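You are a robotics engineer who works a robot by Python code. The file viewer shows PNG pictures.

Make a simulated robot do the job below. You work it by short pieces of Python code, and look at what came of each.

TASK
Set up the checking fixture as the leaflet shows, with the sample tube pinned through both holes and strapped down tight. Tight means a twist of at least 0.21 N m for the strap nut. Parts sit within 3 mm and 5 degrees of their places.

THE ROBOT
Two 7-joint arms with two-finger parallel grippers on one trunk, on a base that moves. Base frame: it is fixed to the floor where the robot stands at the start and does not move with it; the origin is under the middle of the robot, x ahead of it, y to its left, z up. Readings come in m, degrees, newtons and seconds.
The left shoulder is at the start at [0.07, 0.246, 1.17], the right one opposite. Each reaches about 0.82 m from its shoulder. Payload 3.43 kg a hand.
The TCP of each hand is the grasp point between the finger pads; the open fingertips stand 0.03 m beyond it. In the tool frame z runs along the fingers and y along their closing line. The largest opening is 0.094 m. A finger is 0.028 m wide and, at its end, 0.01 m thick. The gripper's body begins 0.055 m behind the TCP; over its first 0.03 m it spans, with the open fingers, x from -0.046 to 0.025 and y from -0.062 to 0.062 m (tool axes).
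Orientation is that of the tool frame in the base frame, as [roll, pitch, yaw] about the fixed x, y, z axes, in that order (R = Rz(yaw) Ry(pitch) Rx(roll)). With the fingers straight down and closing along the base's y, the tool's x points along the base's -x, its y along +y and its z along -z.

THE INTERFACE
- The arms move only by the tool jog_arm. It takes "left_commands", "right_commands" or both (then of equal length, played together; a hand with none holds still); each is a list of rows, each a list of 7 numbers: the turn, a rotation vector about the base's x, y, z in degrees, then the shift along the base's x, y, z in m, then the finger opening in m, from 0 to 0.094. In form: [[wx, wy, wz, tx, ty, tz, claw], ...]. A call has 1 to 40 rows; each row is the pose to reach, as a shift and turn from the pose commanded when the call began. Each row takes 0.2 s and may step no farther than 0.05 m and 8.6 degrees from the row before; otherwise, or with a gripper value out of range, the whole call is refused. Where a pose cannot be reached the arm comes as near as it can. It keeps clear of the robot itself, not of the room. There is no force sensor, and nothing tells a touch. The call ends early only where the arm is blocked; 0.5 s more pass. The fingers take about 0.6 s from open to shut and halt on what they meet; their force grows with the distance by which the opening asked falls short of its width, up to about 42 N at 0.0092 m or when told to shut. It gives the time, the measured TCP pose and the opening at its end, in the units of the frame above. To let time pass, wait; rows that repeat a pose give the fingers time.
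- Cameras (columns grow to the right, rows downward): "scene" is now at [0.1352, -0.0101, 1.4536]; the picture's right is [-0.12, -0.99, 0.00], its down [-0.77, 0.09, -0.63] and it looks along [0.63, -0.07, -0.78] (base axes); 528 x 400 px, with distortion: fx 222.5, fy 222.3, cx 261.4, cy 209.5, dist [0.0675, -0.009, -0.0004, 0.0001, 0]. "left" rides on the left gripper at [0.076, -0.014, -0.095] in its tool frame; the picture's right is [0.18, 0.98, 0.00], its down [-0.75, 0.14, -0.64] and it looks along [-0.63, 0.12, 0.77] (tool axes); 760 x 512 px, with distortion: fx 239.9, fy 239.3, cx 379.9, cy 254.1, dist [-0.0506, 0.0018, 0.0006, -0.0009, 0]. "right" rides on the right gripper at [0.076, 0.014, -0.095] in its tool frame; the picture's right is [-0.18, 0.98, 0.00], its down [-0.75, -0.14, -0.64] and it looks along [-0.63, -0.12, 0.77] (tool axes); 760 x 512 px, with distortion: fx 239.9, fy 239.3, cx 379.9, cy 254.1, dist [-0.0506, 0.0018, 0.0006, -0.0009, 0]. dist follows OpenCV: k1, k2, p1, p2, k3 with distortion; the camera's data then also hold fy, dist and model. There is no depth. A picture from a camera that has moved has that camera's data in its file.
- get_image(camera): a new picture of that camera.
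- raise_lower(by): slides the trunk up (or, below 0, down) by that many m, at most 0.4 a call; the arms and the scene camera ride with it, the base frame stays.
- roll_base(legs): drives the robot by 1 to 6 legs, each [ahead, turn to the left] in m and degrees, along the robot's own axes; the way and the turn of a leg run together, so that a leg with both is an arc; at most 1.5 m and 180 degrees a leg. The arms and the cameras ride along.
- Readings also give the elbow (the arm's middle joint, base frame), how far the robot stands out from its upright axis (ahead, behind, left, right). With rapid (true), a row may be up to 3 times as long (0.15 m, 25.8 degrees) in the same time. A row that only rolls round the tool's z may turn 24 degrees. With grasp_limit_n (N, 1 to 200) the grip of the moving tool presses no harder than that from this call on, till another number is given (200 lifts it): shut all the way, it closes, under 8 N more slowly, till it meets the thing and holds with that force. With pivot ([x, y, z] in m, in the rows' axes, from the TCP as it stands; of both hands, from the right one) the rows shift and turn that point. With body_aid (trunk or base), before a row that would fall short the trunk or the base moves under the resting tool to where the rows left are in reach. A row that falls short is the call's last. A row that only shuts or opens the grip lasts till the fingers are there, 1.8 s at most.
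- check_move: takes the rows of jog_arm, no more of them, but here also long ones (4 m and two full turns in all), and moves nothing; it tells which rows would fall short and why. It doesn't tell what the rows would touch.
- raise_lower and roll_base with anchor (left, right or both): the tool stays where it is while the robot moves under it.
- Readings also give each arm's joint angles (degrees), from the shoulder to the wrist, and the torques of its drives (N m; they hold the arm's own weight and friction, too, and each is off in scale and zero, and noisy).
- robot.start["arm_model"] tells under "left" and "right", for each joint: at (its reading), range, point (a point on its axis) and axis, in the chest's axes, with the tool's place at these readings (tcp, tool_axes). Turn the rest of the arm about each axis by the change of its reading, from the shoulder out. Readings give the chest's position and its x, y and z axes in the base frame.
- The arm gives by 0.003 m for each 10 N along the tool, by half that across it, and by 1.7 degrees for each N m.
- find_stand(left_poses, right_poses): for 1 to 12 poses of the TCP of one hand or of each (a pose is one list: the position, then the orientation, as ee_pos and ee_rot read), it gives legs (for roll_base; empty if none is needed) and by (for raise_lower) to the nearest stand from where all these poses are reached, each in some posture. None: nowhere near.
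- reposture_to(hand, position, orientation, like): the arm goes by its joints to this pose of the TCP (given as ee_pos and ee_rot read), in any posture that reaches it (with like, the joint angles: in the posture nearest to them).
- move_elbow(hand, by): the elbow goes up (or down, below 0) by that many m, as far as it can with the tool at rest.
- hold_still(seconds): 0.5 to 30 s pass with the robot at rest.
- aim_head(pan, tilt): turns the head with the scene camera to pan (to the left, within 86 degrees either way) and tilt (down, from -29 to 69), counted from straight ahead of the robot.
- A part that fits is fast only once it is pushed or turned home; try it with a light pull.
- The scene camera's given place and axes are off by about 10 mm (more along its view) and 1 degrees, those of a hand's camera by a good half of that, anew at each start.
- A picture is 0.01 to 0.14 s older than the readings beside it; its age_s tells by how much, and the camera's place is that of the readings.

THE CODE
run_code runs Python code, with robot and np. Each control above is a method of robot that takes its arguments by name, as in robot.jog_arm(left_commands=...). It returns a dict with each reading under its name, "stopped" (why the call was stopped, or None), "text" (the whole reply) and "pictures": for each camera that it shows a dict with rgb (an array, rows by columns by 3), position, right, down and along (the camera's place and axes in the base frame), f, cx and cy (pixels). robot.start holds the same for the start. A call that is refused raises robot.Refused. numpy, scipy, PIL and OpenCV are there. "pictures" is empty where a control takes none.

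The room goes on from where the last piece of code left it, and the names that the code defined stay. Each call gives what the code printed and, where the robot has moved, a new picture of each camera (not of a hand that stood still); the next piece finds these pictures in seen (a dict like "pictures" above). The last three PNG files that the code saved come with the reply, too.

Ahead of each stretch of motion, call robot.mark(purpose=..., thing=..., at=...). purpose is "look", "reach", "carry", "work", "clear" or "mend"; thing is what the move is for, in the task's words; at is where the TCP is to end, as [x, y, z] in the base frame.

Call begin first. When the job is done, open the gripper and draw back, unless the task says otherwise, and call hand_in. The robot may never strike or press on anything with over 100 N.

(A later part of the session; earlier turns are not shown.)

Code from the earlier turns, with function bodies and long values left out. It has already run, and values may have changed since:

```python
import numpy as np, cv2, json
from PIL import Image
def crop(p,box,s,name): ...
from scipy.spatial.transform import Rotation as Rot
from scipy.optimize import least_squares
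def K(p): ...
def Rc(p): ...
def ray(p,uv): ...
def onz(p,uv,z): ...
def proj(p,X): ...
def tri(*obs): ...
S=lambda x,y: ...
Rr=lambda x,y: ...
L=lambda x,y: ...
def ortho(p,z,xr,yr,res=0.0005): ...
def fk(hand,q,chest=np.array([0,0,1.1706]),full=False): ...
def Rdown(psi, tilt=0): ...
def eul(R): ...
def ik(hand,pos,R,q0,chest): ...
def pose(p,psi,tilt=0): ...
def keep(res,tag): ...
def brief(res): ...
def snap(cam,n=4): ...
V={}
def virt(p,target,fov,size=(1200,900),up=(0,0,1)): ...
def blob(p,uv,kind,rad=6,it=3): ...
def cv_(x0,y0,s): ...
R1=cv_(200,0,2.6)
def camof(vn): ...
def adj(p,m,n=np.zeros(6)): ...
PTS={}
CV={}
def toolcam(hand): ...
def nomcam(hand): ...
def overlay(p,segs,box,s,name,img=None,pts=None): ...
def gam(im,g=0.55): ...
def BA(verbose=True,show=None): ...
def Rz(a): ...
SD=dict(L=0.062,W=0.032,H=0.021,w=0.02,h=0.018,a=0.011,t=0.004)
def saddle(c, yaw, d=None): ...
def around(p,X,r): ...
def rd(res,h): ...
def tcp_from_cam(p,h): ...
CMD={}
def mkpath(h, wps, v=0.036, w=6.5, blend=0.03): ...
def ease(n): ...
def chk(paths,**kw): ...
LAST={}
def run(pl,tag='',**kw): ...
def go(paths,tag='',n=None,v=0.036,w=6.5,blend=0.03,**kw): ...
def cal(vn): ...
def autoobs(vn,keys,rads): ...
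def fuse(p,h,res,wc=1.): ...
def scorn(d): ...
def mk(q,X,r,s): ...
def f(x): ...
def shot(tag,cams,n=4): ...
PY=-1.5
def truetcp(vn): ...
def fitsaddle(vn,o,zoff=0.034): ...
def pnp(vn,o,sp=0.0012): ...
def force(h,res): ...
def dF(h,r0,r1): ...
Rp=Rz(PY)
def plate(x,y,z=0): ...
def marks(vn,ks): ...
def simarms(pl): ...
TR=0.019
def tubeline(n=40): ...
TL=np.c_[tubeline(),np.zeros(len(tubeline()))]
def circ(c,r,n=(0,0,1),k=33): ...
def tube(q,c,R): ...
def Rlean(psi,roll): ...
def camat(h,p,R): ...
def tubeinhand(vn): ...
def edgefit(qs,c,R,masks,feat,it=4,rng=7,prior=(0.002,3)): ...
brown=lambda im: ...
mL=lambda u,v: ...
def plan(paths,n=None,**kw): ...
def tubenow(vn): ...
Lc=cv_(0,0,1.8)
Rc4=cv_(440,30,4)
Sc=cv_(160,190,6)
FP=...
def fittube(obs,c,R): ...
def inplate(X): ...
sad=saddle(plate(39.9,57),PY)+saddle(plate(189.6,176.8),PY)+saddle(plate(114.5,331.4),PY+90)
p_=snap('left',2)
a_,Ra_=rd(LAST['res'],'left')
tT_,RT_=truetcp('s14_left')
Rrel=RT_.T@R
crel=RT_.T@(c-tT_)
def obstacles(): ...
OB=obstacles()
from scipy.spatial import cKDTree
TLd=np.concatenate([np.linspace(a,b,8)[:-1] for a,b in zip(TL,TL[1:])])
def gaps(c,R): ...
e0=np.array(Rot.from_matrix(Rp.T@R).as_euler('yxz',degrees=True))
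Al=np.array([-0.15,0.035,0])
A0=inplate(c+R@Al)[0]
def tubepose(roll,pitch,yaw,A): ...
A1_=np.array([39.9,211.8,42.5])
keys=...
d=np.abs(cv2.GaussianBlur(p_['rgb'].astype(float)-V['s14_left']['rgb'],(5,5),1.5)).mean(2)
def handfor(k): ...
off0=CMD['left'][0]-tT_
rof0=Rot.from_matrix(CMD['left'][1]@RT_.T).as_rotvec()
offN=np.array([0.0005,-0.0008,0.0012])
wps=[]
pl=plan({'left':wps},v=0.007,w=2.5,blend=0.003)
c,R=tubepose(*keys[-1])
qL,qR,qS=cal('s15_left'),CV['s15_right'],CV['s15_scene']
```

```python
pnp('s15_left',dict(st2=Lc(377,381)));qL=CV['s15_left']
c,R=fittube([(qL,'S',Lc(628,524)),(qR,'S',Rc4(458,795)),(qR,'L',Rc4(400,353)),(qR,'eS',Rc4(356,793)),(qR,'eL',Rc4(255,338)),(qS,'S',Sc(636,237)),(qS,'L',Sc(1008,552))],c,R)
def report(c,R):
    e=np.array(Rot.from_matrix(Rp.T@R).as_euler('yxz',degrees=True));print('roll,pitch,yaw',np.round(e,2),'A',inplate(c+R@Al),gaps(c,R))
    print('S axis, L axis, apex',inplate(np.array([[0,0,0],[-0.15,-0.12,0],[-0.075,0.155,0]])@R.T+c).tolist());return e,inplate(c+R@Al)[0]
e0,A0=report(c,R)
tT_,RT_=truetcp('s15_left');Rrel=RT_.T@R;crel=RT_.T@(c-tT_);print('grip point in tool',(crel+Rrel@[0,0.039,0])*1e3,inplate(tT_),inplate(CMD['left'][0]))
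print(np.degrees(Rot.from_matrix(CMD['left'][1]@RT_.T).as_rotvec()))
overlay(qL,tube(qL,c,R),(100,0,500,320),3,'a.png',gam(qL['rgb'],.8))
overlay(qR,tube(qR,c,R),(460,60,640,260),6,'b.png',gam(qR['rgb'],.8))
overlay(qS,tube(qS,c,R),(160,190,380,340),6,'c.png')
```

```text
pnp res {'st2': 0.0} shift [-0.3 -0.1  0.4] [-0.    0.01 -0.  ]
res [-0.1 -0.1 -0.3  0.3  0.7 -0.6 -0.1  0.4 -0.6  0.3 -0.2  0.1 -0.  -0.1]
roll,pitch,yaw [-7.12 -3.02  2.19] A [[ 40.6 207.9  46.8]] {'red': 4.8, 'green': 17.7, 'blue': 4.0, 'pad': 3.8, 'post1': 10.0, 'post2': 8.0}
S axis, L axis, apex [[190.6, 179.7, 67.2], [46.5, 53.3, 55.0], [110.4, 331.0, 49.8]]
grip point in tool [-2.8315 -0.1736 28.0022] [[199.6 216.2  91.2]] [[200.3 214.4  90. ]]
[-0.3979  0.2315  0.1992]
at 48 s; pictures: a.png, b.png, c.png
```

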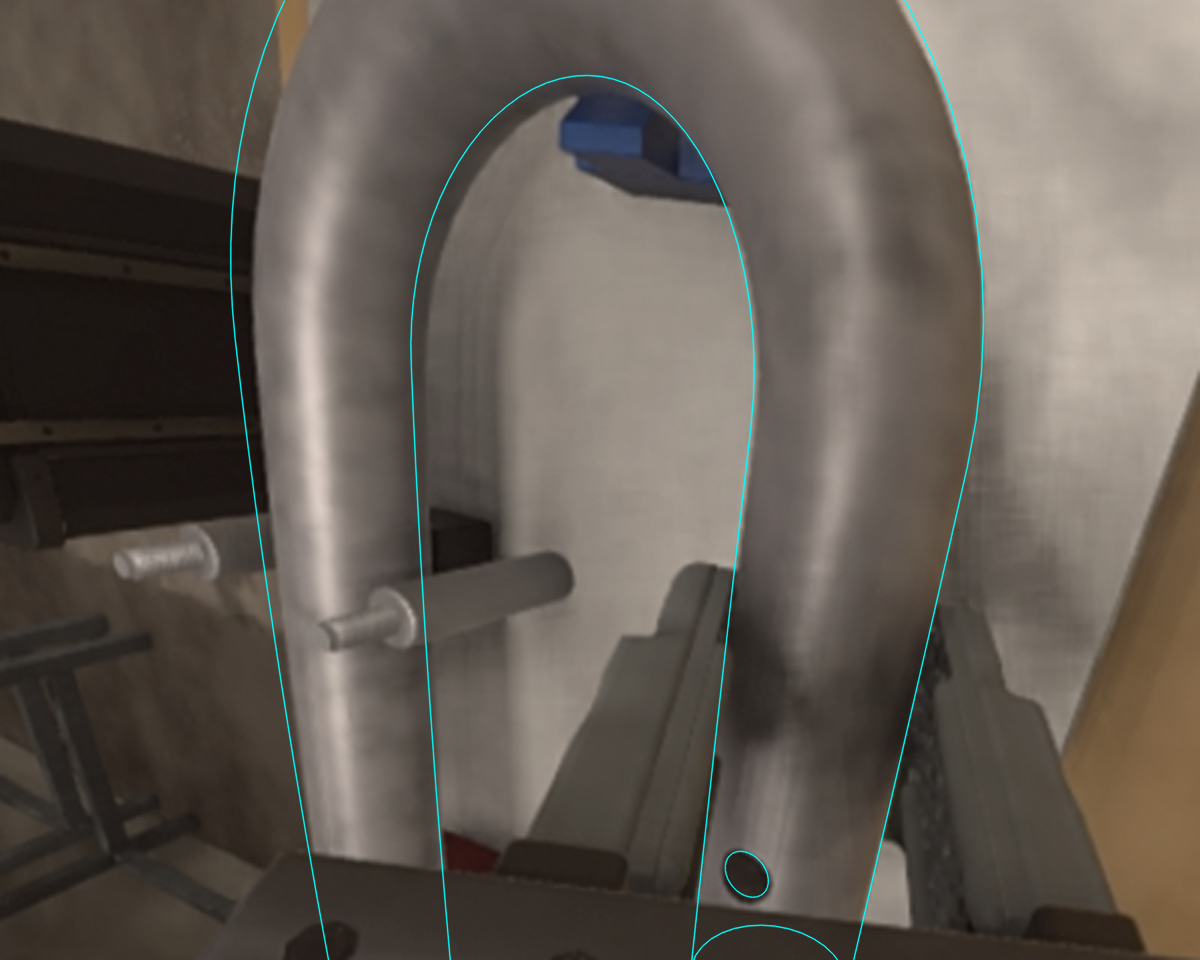

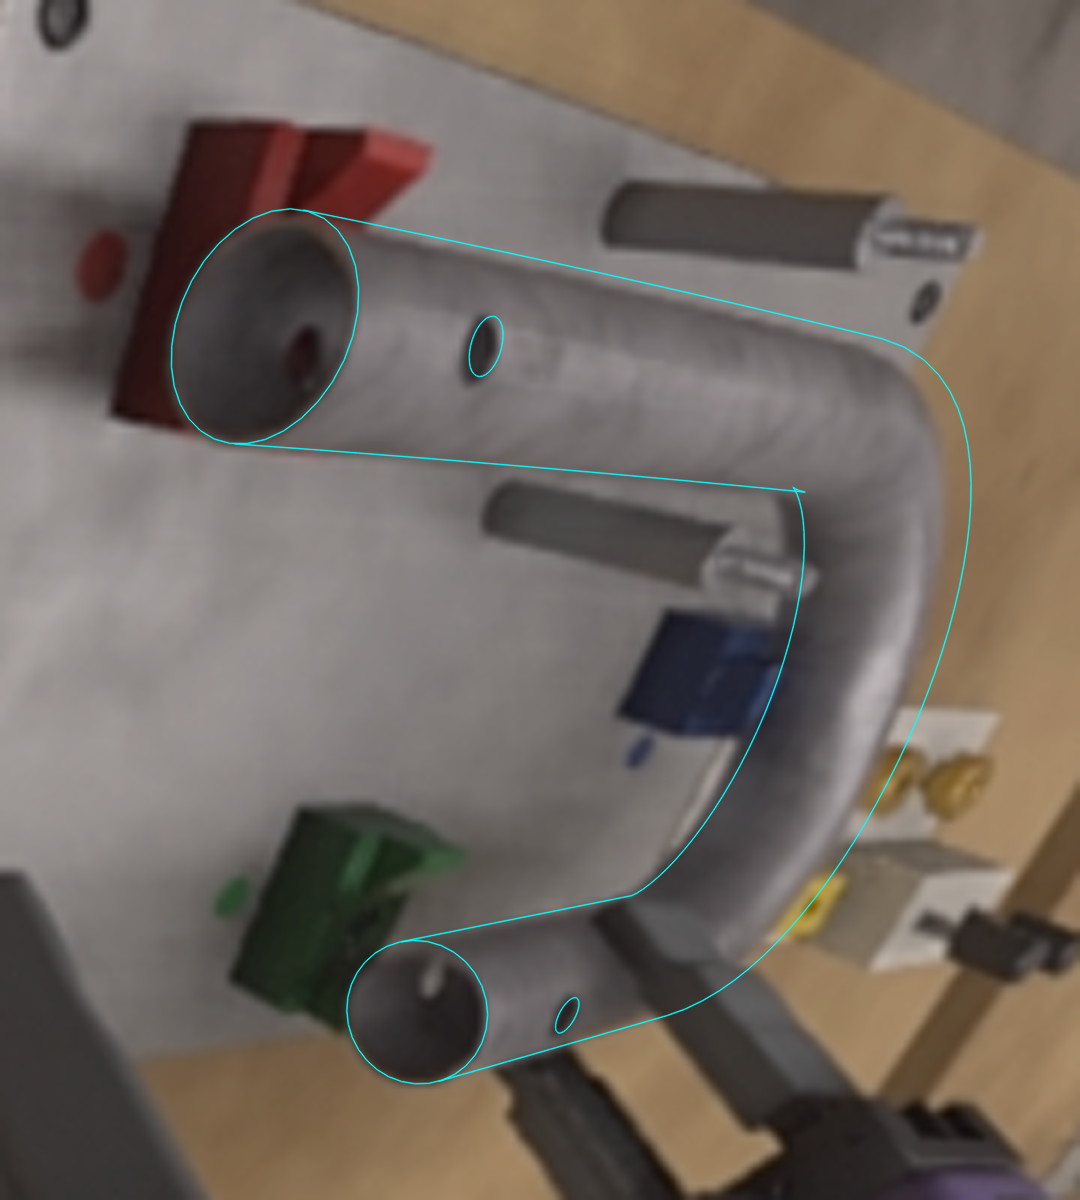

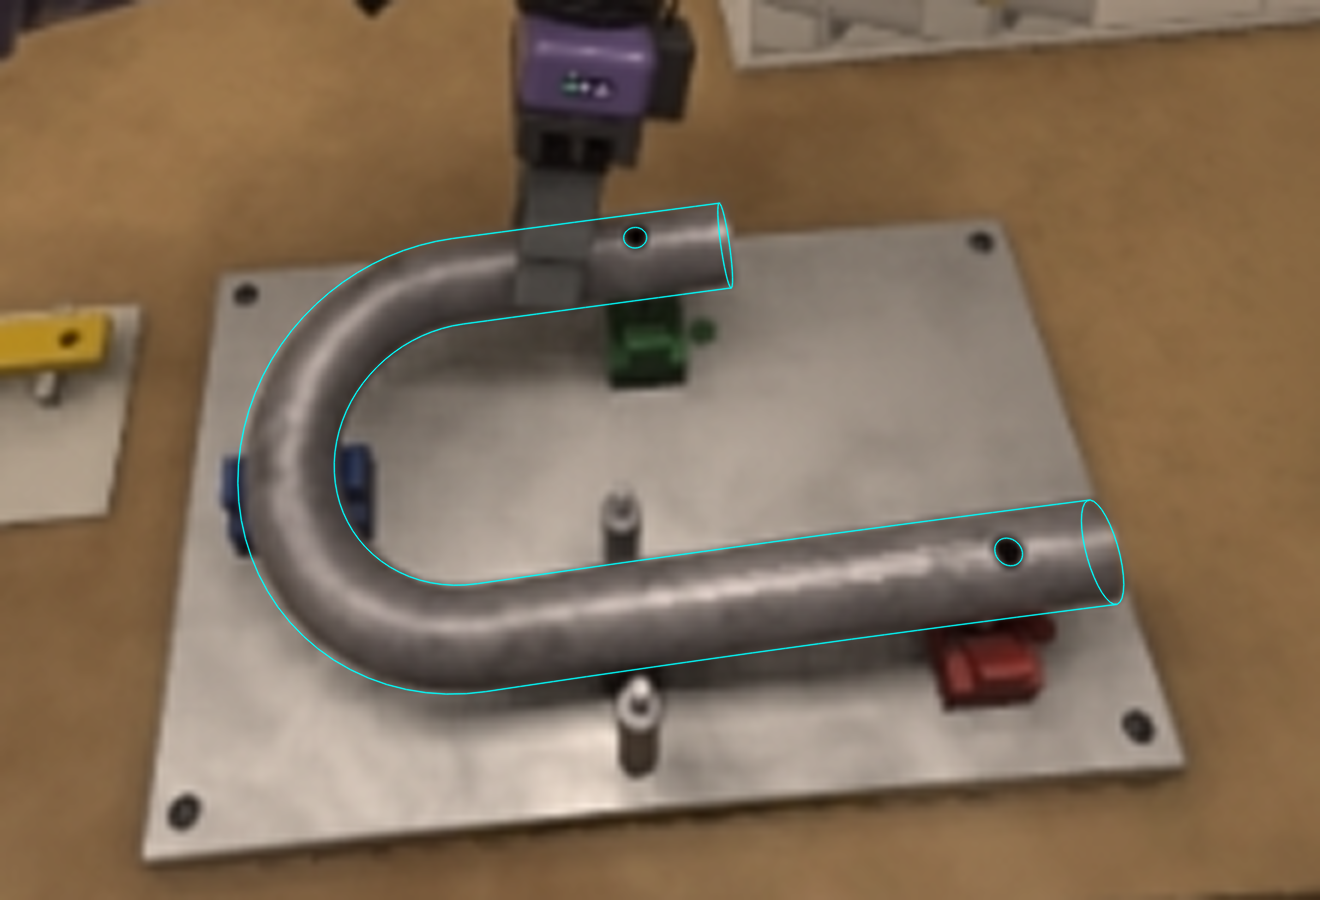

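```python
TLd=np.concatenate([np.linspace(a,b,30)[:-1] for a,b in zip(TL,TL[1:])])
def fittube(obs,sil,c,R):
    rs=[ray(q,uv) for q,uv in sil]
    def ps(x): return c+x[:3],Rot.from_rotvec(x[3:]).as_matrix()@R
    def f(x):
        c1,R1=ps(x);X=TLd@R1.T+c1;out=[proj(q,R1@FP[k]+c1)[0]-uv for q,k,uv in obs]
        for o,d in rs:
            D=X-o;t=D@d;e=np.linalg.norm(D-t[:,None]*d,axis=1);j=e.argmin();out.append([(e[j]-TR)/t[j]*240*.7])
        return np.concatenate(out)
    r=least_squares(f,np.zeros(6),x_scale=1e-3,diff_step=None,loss='soft_l1',f_scale=.6);print('res',np.round(r.fun,1));return ps(r.x)
La=cv_(100,0,3);Rb=cv_(460,60,6)
sil=[(qL,La(*p)) for p in[(253,290),(262,430),(290,680),(312,850),(426,360),(441,840),(600,93),(979,300),(758,380),(310,3),(898,3)]]+[(qR,Rb(*p)) for p in[(942,470),(925,620),(860,800),(600,285),(800,335),(600,470)]]
c,R=fittube([(qL,'S',Lc(628,524)),(qR,'S',Rc4(458,795)),(qR,'L',Rc4(400,353)),(qR,'eS',Rc4(356,793)),(qR,'eL',Rc4(255,338)),(qS,'S',Sc(636,237)),(qS,'L',Sc(1008,552))],sil,c,R)
e0,A0=report(c,R)
Rrel=RT_.T@R;crel=RT_.T@(c-tT_);print('grip point in tool',(crel+Rrel@[0,0.039,0])*1e3)
overlay(qL,tube(qL,c,R),(100,0,500,320),3,'a.png',gam(qL['rgb'],.8))
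overlay(qR,tube(qR,c,R),(460,60,640,260),6,'b.png',gam(qR['rgb'],.8))
```

```text
res [-0.4 -0.2 -0.5  0.   0.4 -0.7  0.   0.6 -0.6  0.5 -0.1  0.3  0.3 -0.1 -0.2 -0.1 -0.1  0.   0.2 -0.3  0.1 -0.8  0.1  0.7 -0.1 -0.4 -0.2  0.1 -0.7
 -0.9 -0.2]
roll,pitch,yaw [-7.99 -4.31  2.19] A [[ 40.9 206.6  43.6]] {'red': 4.5, 'green': 17.4, 'blue': -0.5, 'pad': 0.4, 'post1': 10.2, 'post2': 7.7}
S axis, L axis, apex [[190.6, 178.9, 67.0], [46.8, 52.1, 55.2], [110.5, 329.7, 44.9]]
grip point in tool [-3.8209  0.1827 28.9118]
at 48 s; pictures: a.png, b.png
```

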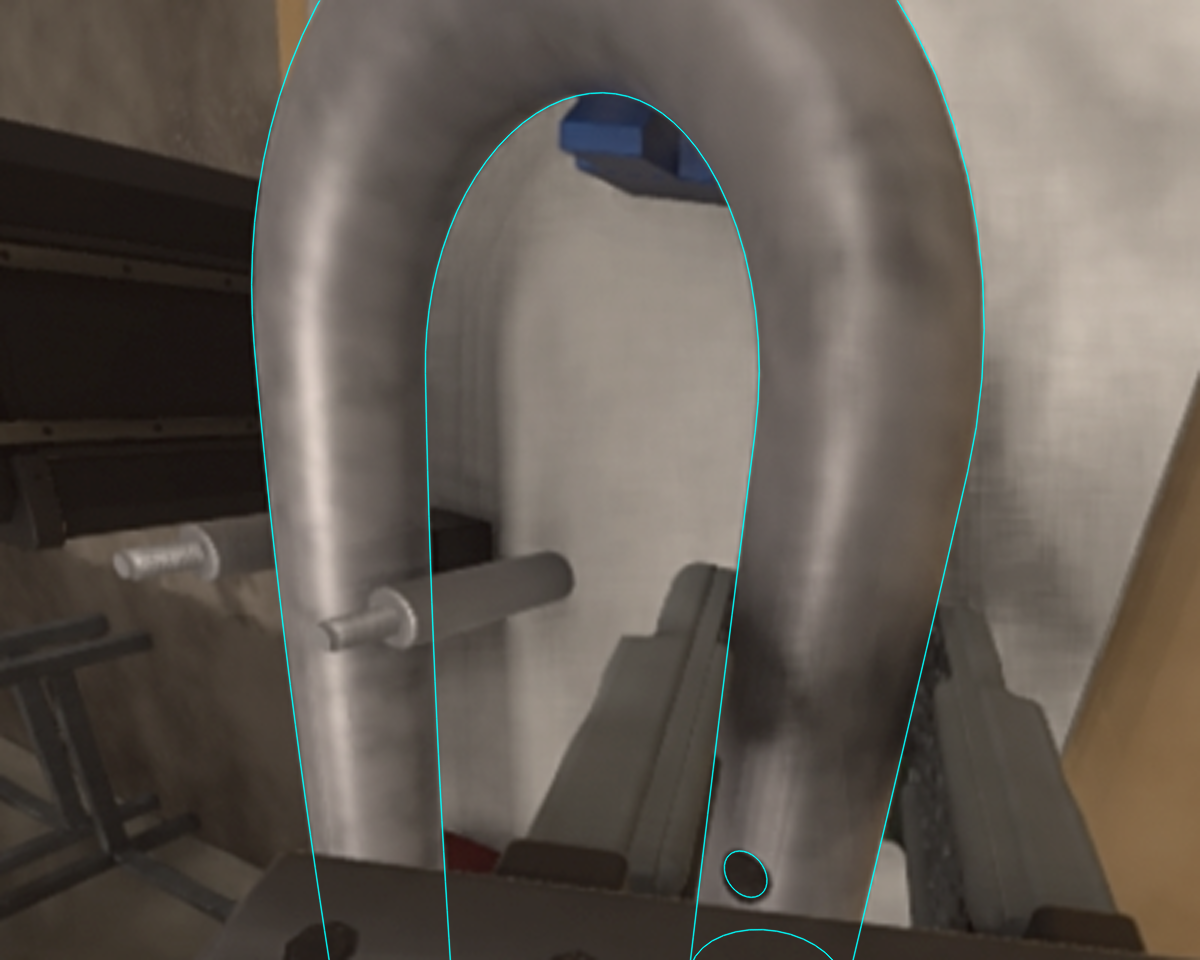

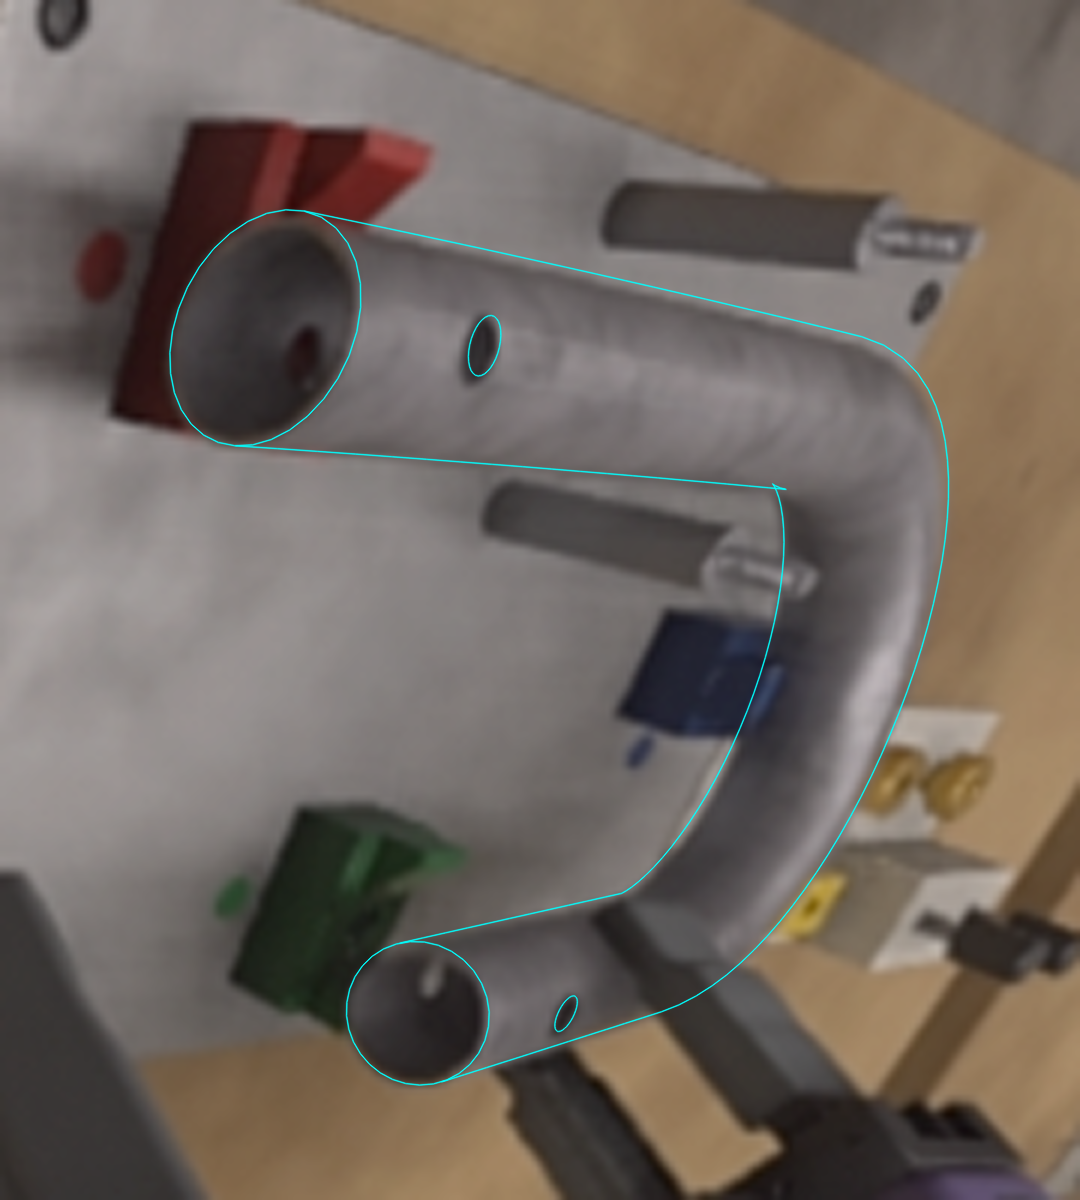

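```python
keys=[(-7.3,-3.6,0.2,np.array([39.9,210.5,43.2])),(-3.6,-1.7,-0.1,np.array([39.9,211.6,43])),(0,0,0,np.array([39.9,211.8,42.5]))]
off0=CMD['left'][0]-tT_;rof0=Rot.from_matrix(CMD['left'][1]@RT_.T).as_rotvec();offN=np.array([0.0005,-0.0008,-0.0003])
wps=[]
for k,w_ in zip(keys,[0.6,0.3,0]):
    p,Rh=handfor(k);wps.append((p+w_*off0+(1-w_)*offN,Rot.from_rotvec(w_*rof0).as_matrix()@Rh,0));print(inplate(wps[-1][0]),gaps(*tubepose(*k)))
pl=plan({'left':wps},v=0.005,w=1.8,blend=0.002);tx=robot.check_move(left_commands=pl['left'])['text'];print(len(pl['left']),tx);assert 'every' in tx
robot.mark(purpose='carry',thing='sample tube',at=[float(x) for x in wps[-1][0]])
res=run(pl,'seat_tube');shot('s16',['left','right','scene'])
pnp('s16_right',marks('s16_right',dict(sNR=7,red=6,sNL=4)))
pnp('s16_scene',marks('s16_scene',dict(sNR=4,sNL=4,sFL=4,sFR=4)))
c,R=tubepose(0,0,0,[39.9,211.8,42.5]);qL,qR,qS=cal('s16_left'),CV['s16_right'],CV['s16_scene']
overlay(qL,tube(qL,c,R),(100,0,500,320),3,'a.png',gam(qL['rgb'],.8))
overlay(qR,tube(qR,c,R),(460,60,640,260),6,'b.png',gam(qR['rgb'],.8))
overlay(qS,tube(qS,c,R),(160,190,380,340),6,'c.png')
```

```text
[[200.  212.5  88.2]] {'red': 7.0, 'green': 15.3, 'blue': 0.3, 'pad': 0.3, 'post1': 9.0, 'post2': 9.1}
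[[202.6 211.3  77.9]] {'red': 3.6, 'green': 8.0, 'blue': 0.3, 'pad': 0.1, 'post1': 8.9, 'post2': 9.2}
[[204.5 211.   67.4]] {'red': 0.2, 'green': 0.0, 'blue': -0.1, 'pad': -0.5, 'post1': 8.9, 'post2': 9.1}
8 every row is in reach
left cmd [ 0.7076 -0.0937  0.9452] err mm [-0.3  1.3  0.9] rot err [ 0.05 -0.02 -0.29] grip 0.0364
   q [98.4, -12.1, 56.8, 46.0, 85.5, 129.7, 87.2] tau [17.25, 0.71, 4.92, -3.5, -0.06, -0.02, 0.32]
t 50.0 stopped None chest [0.2245, -0.0762, 1.1688]
pnp res {'sNR': 0.3, 'red': 0.4, 'sNL': 0.1} shift [ 0.4 -0.1 -0.4] [-0.04 -0.02 -0.03]
pnp res {'sNR': 0.1, 'sNL': 0.1, 'sFL': 0.0, 'sFR': 0.2} shift [-0.   0.1  0.2] [ 0.   -0.01 -0.02]
at 50 s; pictures: scene, left, a.png, b.png, c.png
```

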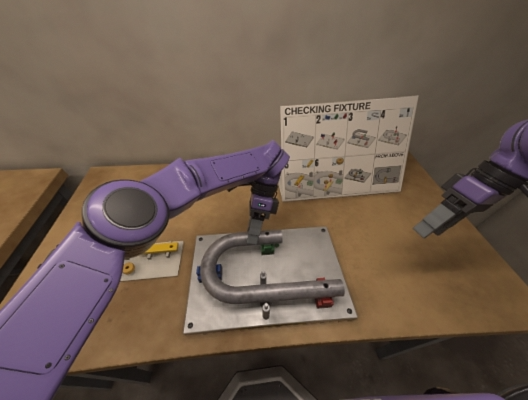

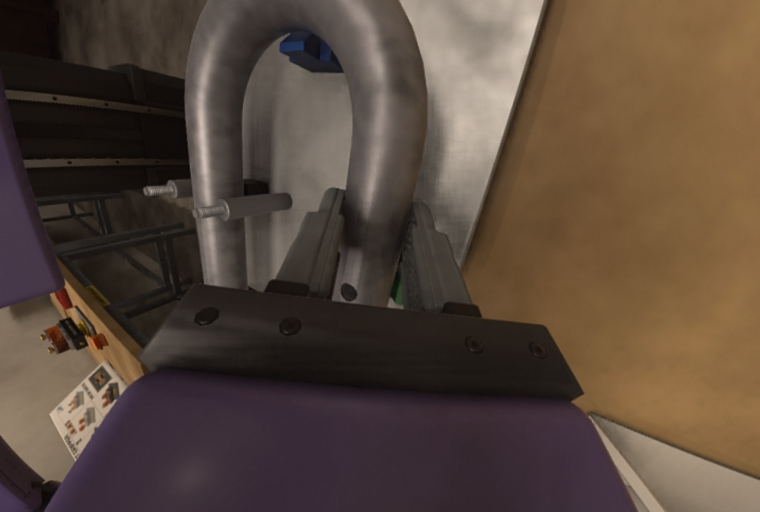

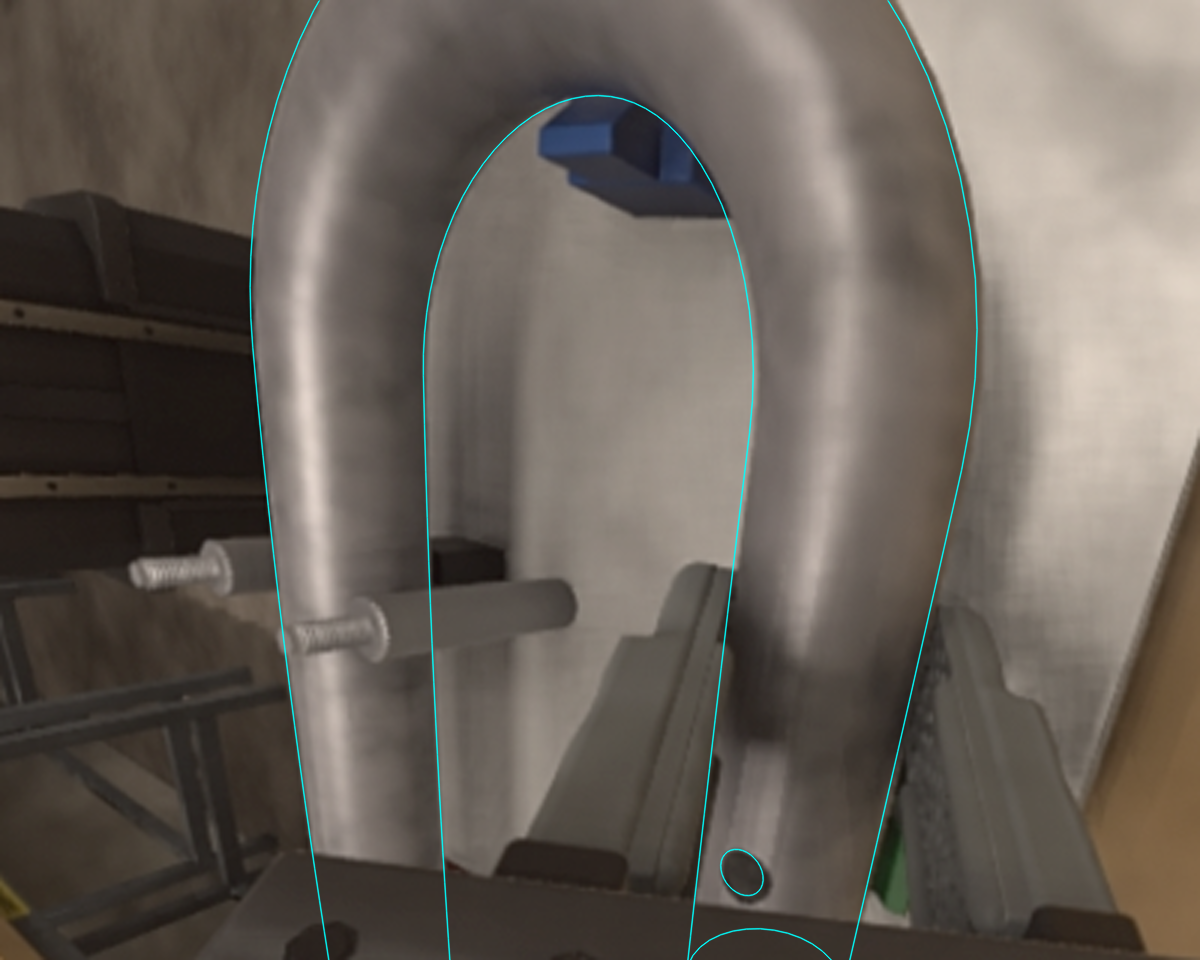

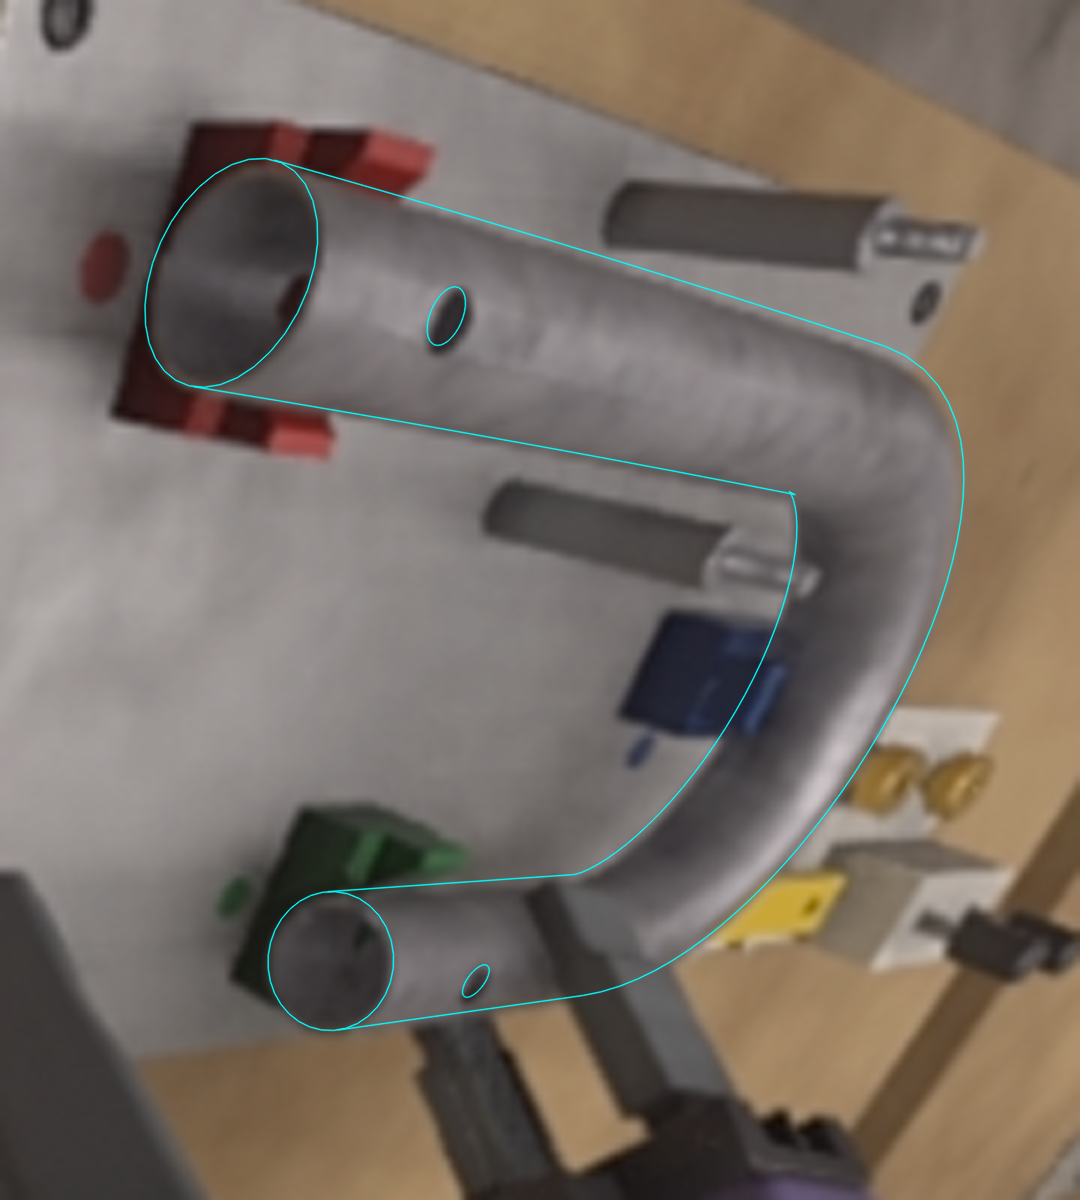

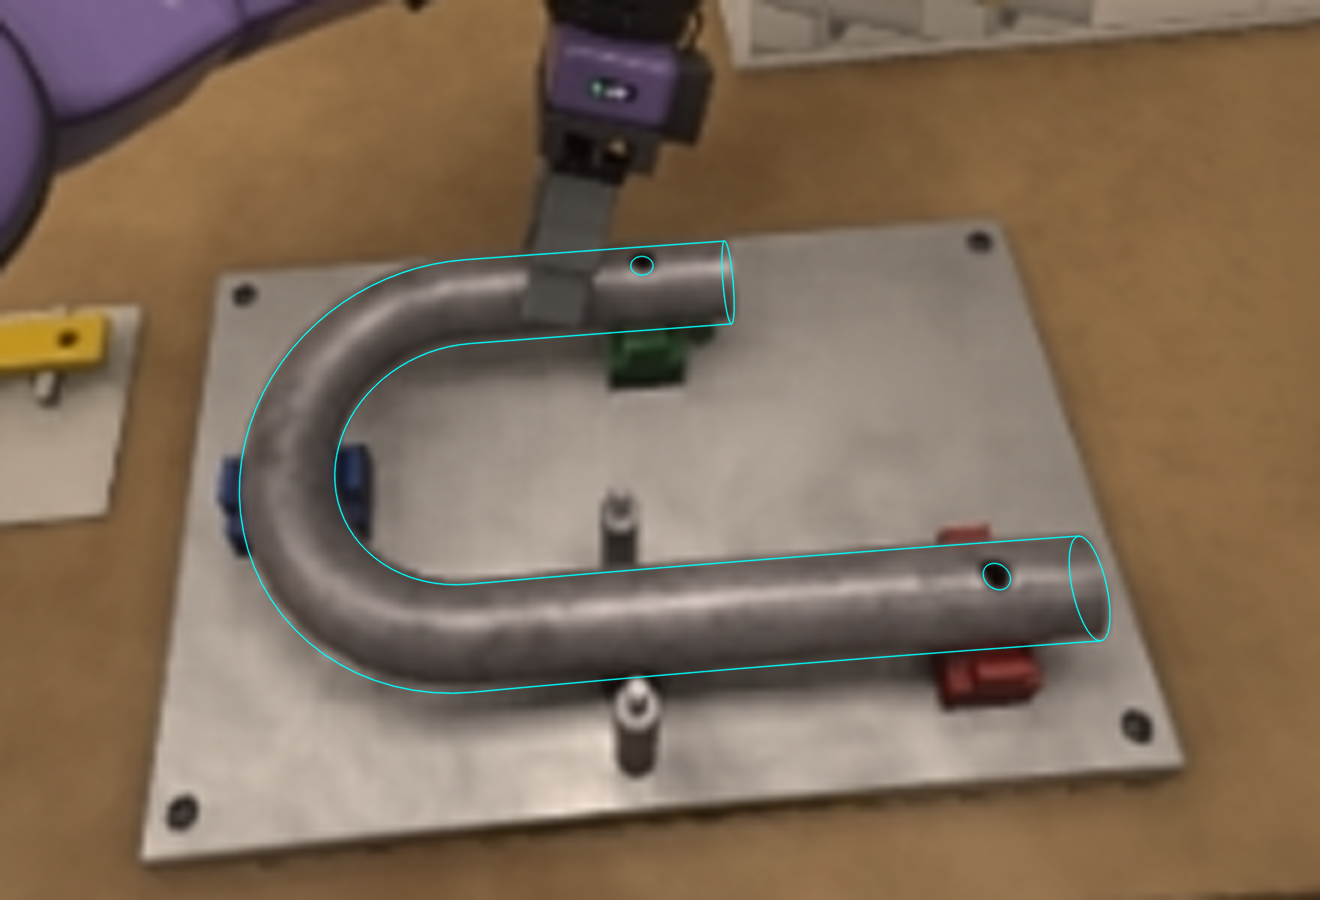

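```python
A2=cv_(405,40,6)
p1,e=tri((CV['s10_left'],A2(358,843)),(CV['s0_right'],Rr(1157,466)),(CV['s1_right'],R1(1424,428)));print(p1,e)
p2=onz(CV['s0_right'],Rr(1238,456),p1[2]);print(p2,p2-p1)
def cyl(q,c,r,z0,z1):
    c=np.array([c[0],c[1],0.]);d=np.r_[(c-q['position'])[:2],0];d/=np.linalg.norm(d);n=np.array([-d[1],d[0],0])*r
    return [circ(c+[0,0,z0],r),circ(c+[0,0,z1],r),[c+n+[0,0,z0],c+n+[0,0,z1]],[c-n+[0,0,z0],c-n+[0,0,z1]]]
def pins(q): return sum([cyl(q,p,0.009,p1[2]-0.03,p1[2])+cyl(q,p,0.004,p1[2]-0.045,p1[2]-0.03) for p in(p1,p2)],[])
q=CV['s0_right'];overlay(q,pins(q),(595,230,680,290),13,'a.png',gam(q['rgb'],.8))
q=CV['s16_right'];overlay(q,pins(q),(585,185,655,235),15,'b.png',gam(q['rgb'],.8))
q=CV['s10_left'];overlay(q,pins(q),(410,120,500,245),8,'c.png',gam(q['rgb'],.8))
```

```text
[0.7229 0.2849 0.9401] [0.0006851861199492418, 0.0008794847786488468, 0.0010117751998880628]
[0.7264 0.3364 0.9401] [0.0035 0.0515 0.    ]
at 50 s; pictures: a.png, b.png, c.png
```

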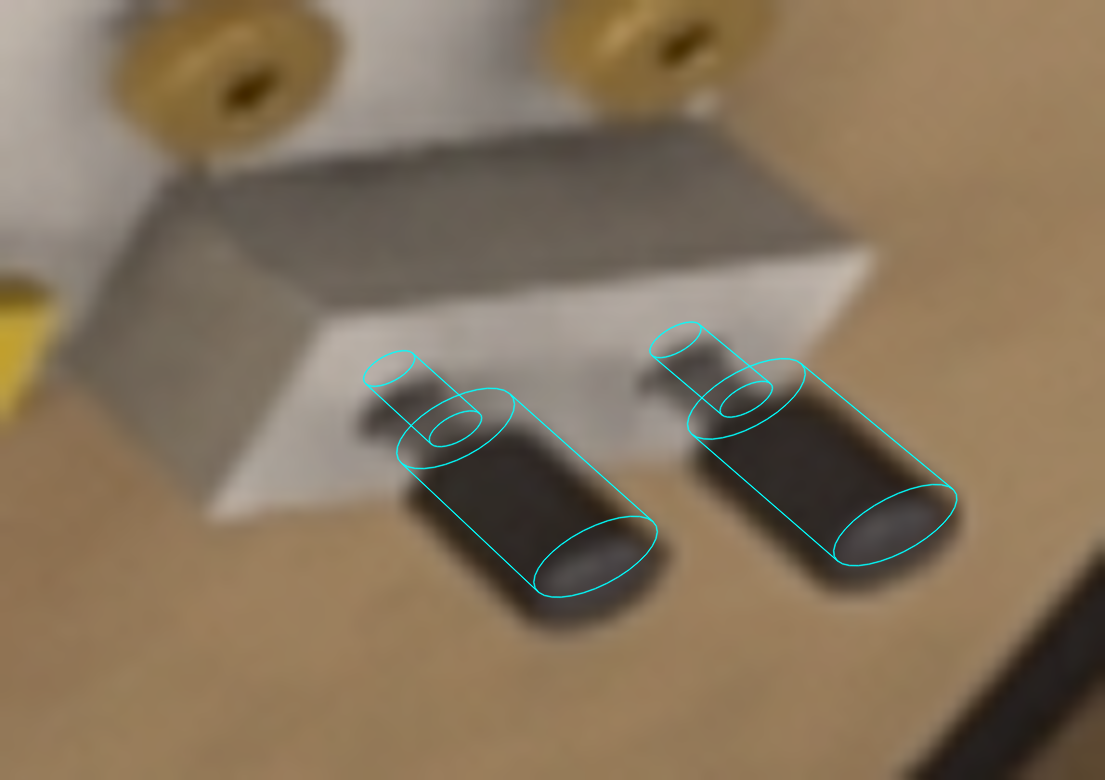

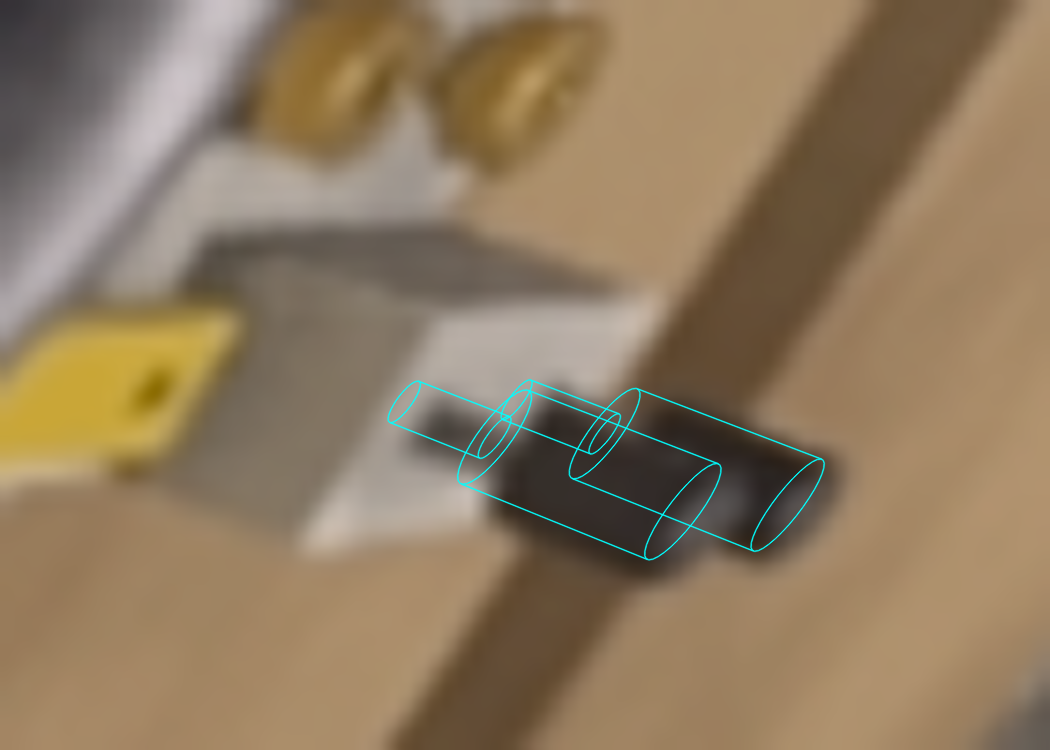

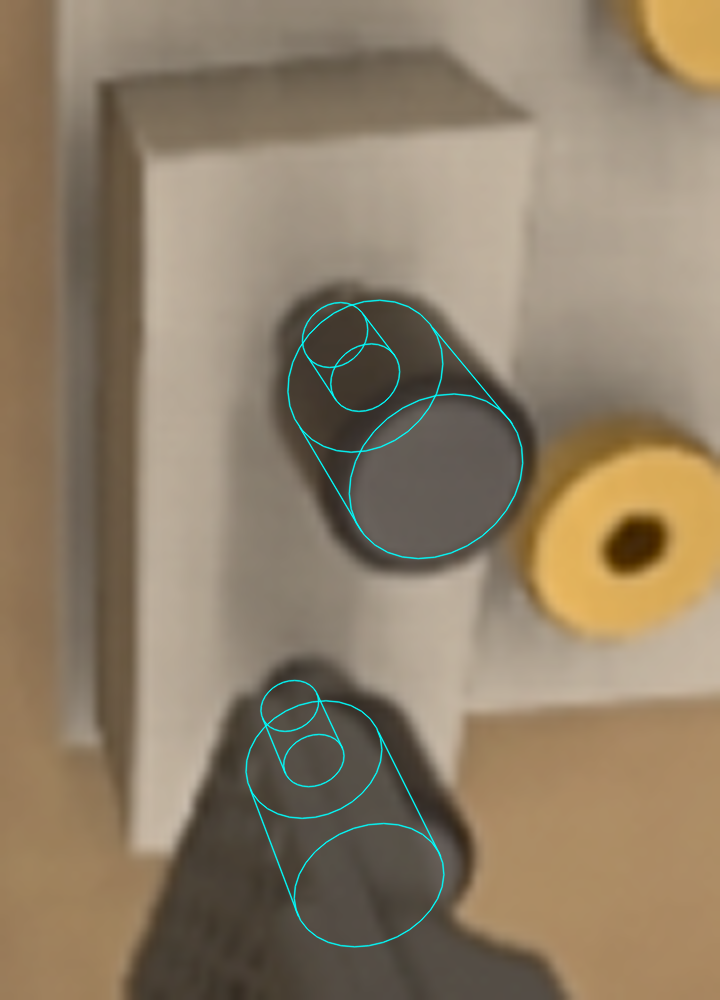

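```python
robot.mark(purpose='clear',thing='sample tube',at=[float(x) for x in CMD['left'][0]])
res=run({'left':[[0,0,0,0,0,0,0.056]]},'open_t')
l0,R0=CMD['left'];RP=Rdown(268.5);pp=np.array([0.7228,0.2826,0.995])
wps=[(l0-R0[:,2]*0.03+[0,0,0.02],R0,0.056),(np.array([0.715,0.05,1.03]),RP,0.05),(pp+[0,0,0.02],RP,0.045),(pp,RP,0.045)]
pl=plan({'left':wps},v=0.04,blend=0.025);tx=robot.check_move(left_commands=pl['left'])['text'];print(len(pl['left']),tx);assert 'every' in tx
robot.mark(purpose='reach',thing='first pin',at=[0.7228,0.2826,0.949])
res=run(pl,'pre_pin1');shot('s17',['left','right','scene'])
q=cal('s17_left');A1=overlay(q,[],(280,40,520,290),5,'a.png',gam(q['rgb'],.7),pts=[PTS['n1'],PTS['n2'],PTS['stL']])
pnp('s17_right',marks('s17_right',dict(sNR=7,red=6,sNL=4)));pnp('s17_scene',marks('s17_scene',dict(sNR=4,sNL=4,sFL=4,sFR=4)))
qR,qS=CV['s17_right'],CV['s17_scene']
overlay(qR,tube(qR,c,R),(460,60,640,260),6,'b.png',gam(qR['rgb'],.8))
overlay(qS,tube(qS,c,R),(160,190,380,340),6,'c.png')
```

```text
left cmd [ 0.7076 -0.0937  0.9452] err mm [-1.3  2.2  0.3] rot err [-0.02  0.19  0.15] grip 0.0557
   q [98.2, -12.1, 56.8, 45.8, 85.6, 129.7, 87.5] tau [17.62, 0.53, 5.06, -3.26, 0.1, 0.22, 0.1]
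t 50.7 stopped None chest [0.2247, -0.0761, 1.1688]
15 every row is in reach
left cmd [0.7228 0.2826 0.995 ] err mm [0.2 2.2 0.1] rot err [-0.  -0.1  0. ] grip 0.0448
   q [120.6, 66.0, 55.6, 100.9, 70.6, 98.4, 88.6] tau [12.94, -4.66, 8.79, -0.59, -0.07, -0.12, 0.09]
t 54.3 stopped None chest [0.2245, -0.0758, 1.1688]
pnp res {'sNR': 0.2, 'red': 0.2, 'sNL': 0.1} shift [ 0.5 -0.1 -0.4] [-0.05 -0.02 -0.03]
pnp res {'sNR': 0.0, 'sNL': 0.0, 'sFL': 0.0, 'sFR': 0.1} shift [0.2 0.  0. ] [-0.   -0.01  0.01]
at 54 s; pictures: scene, left, a.png, b.png, c.png
```

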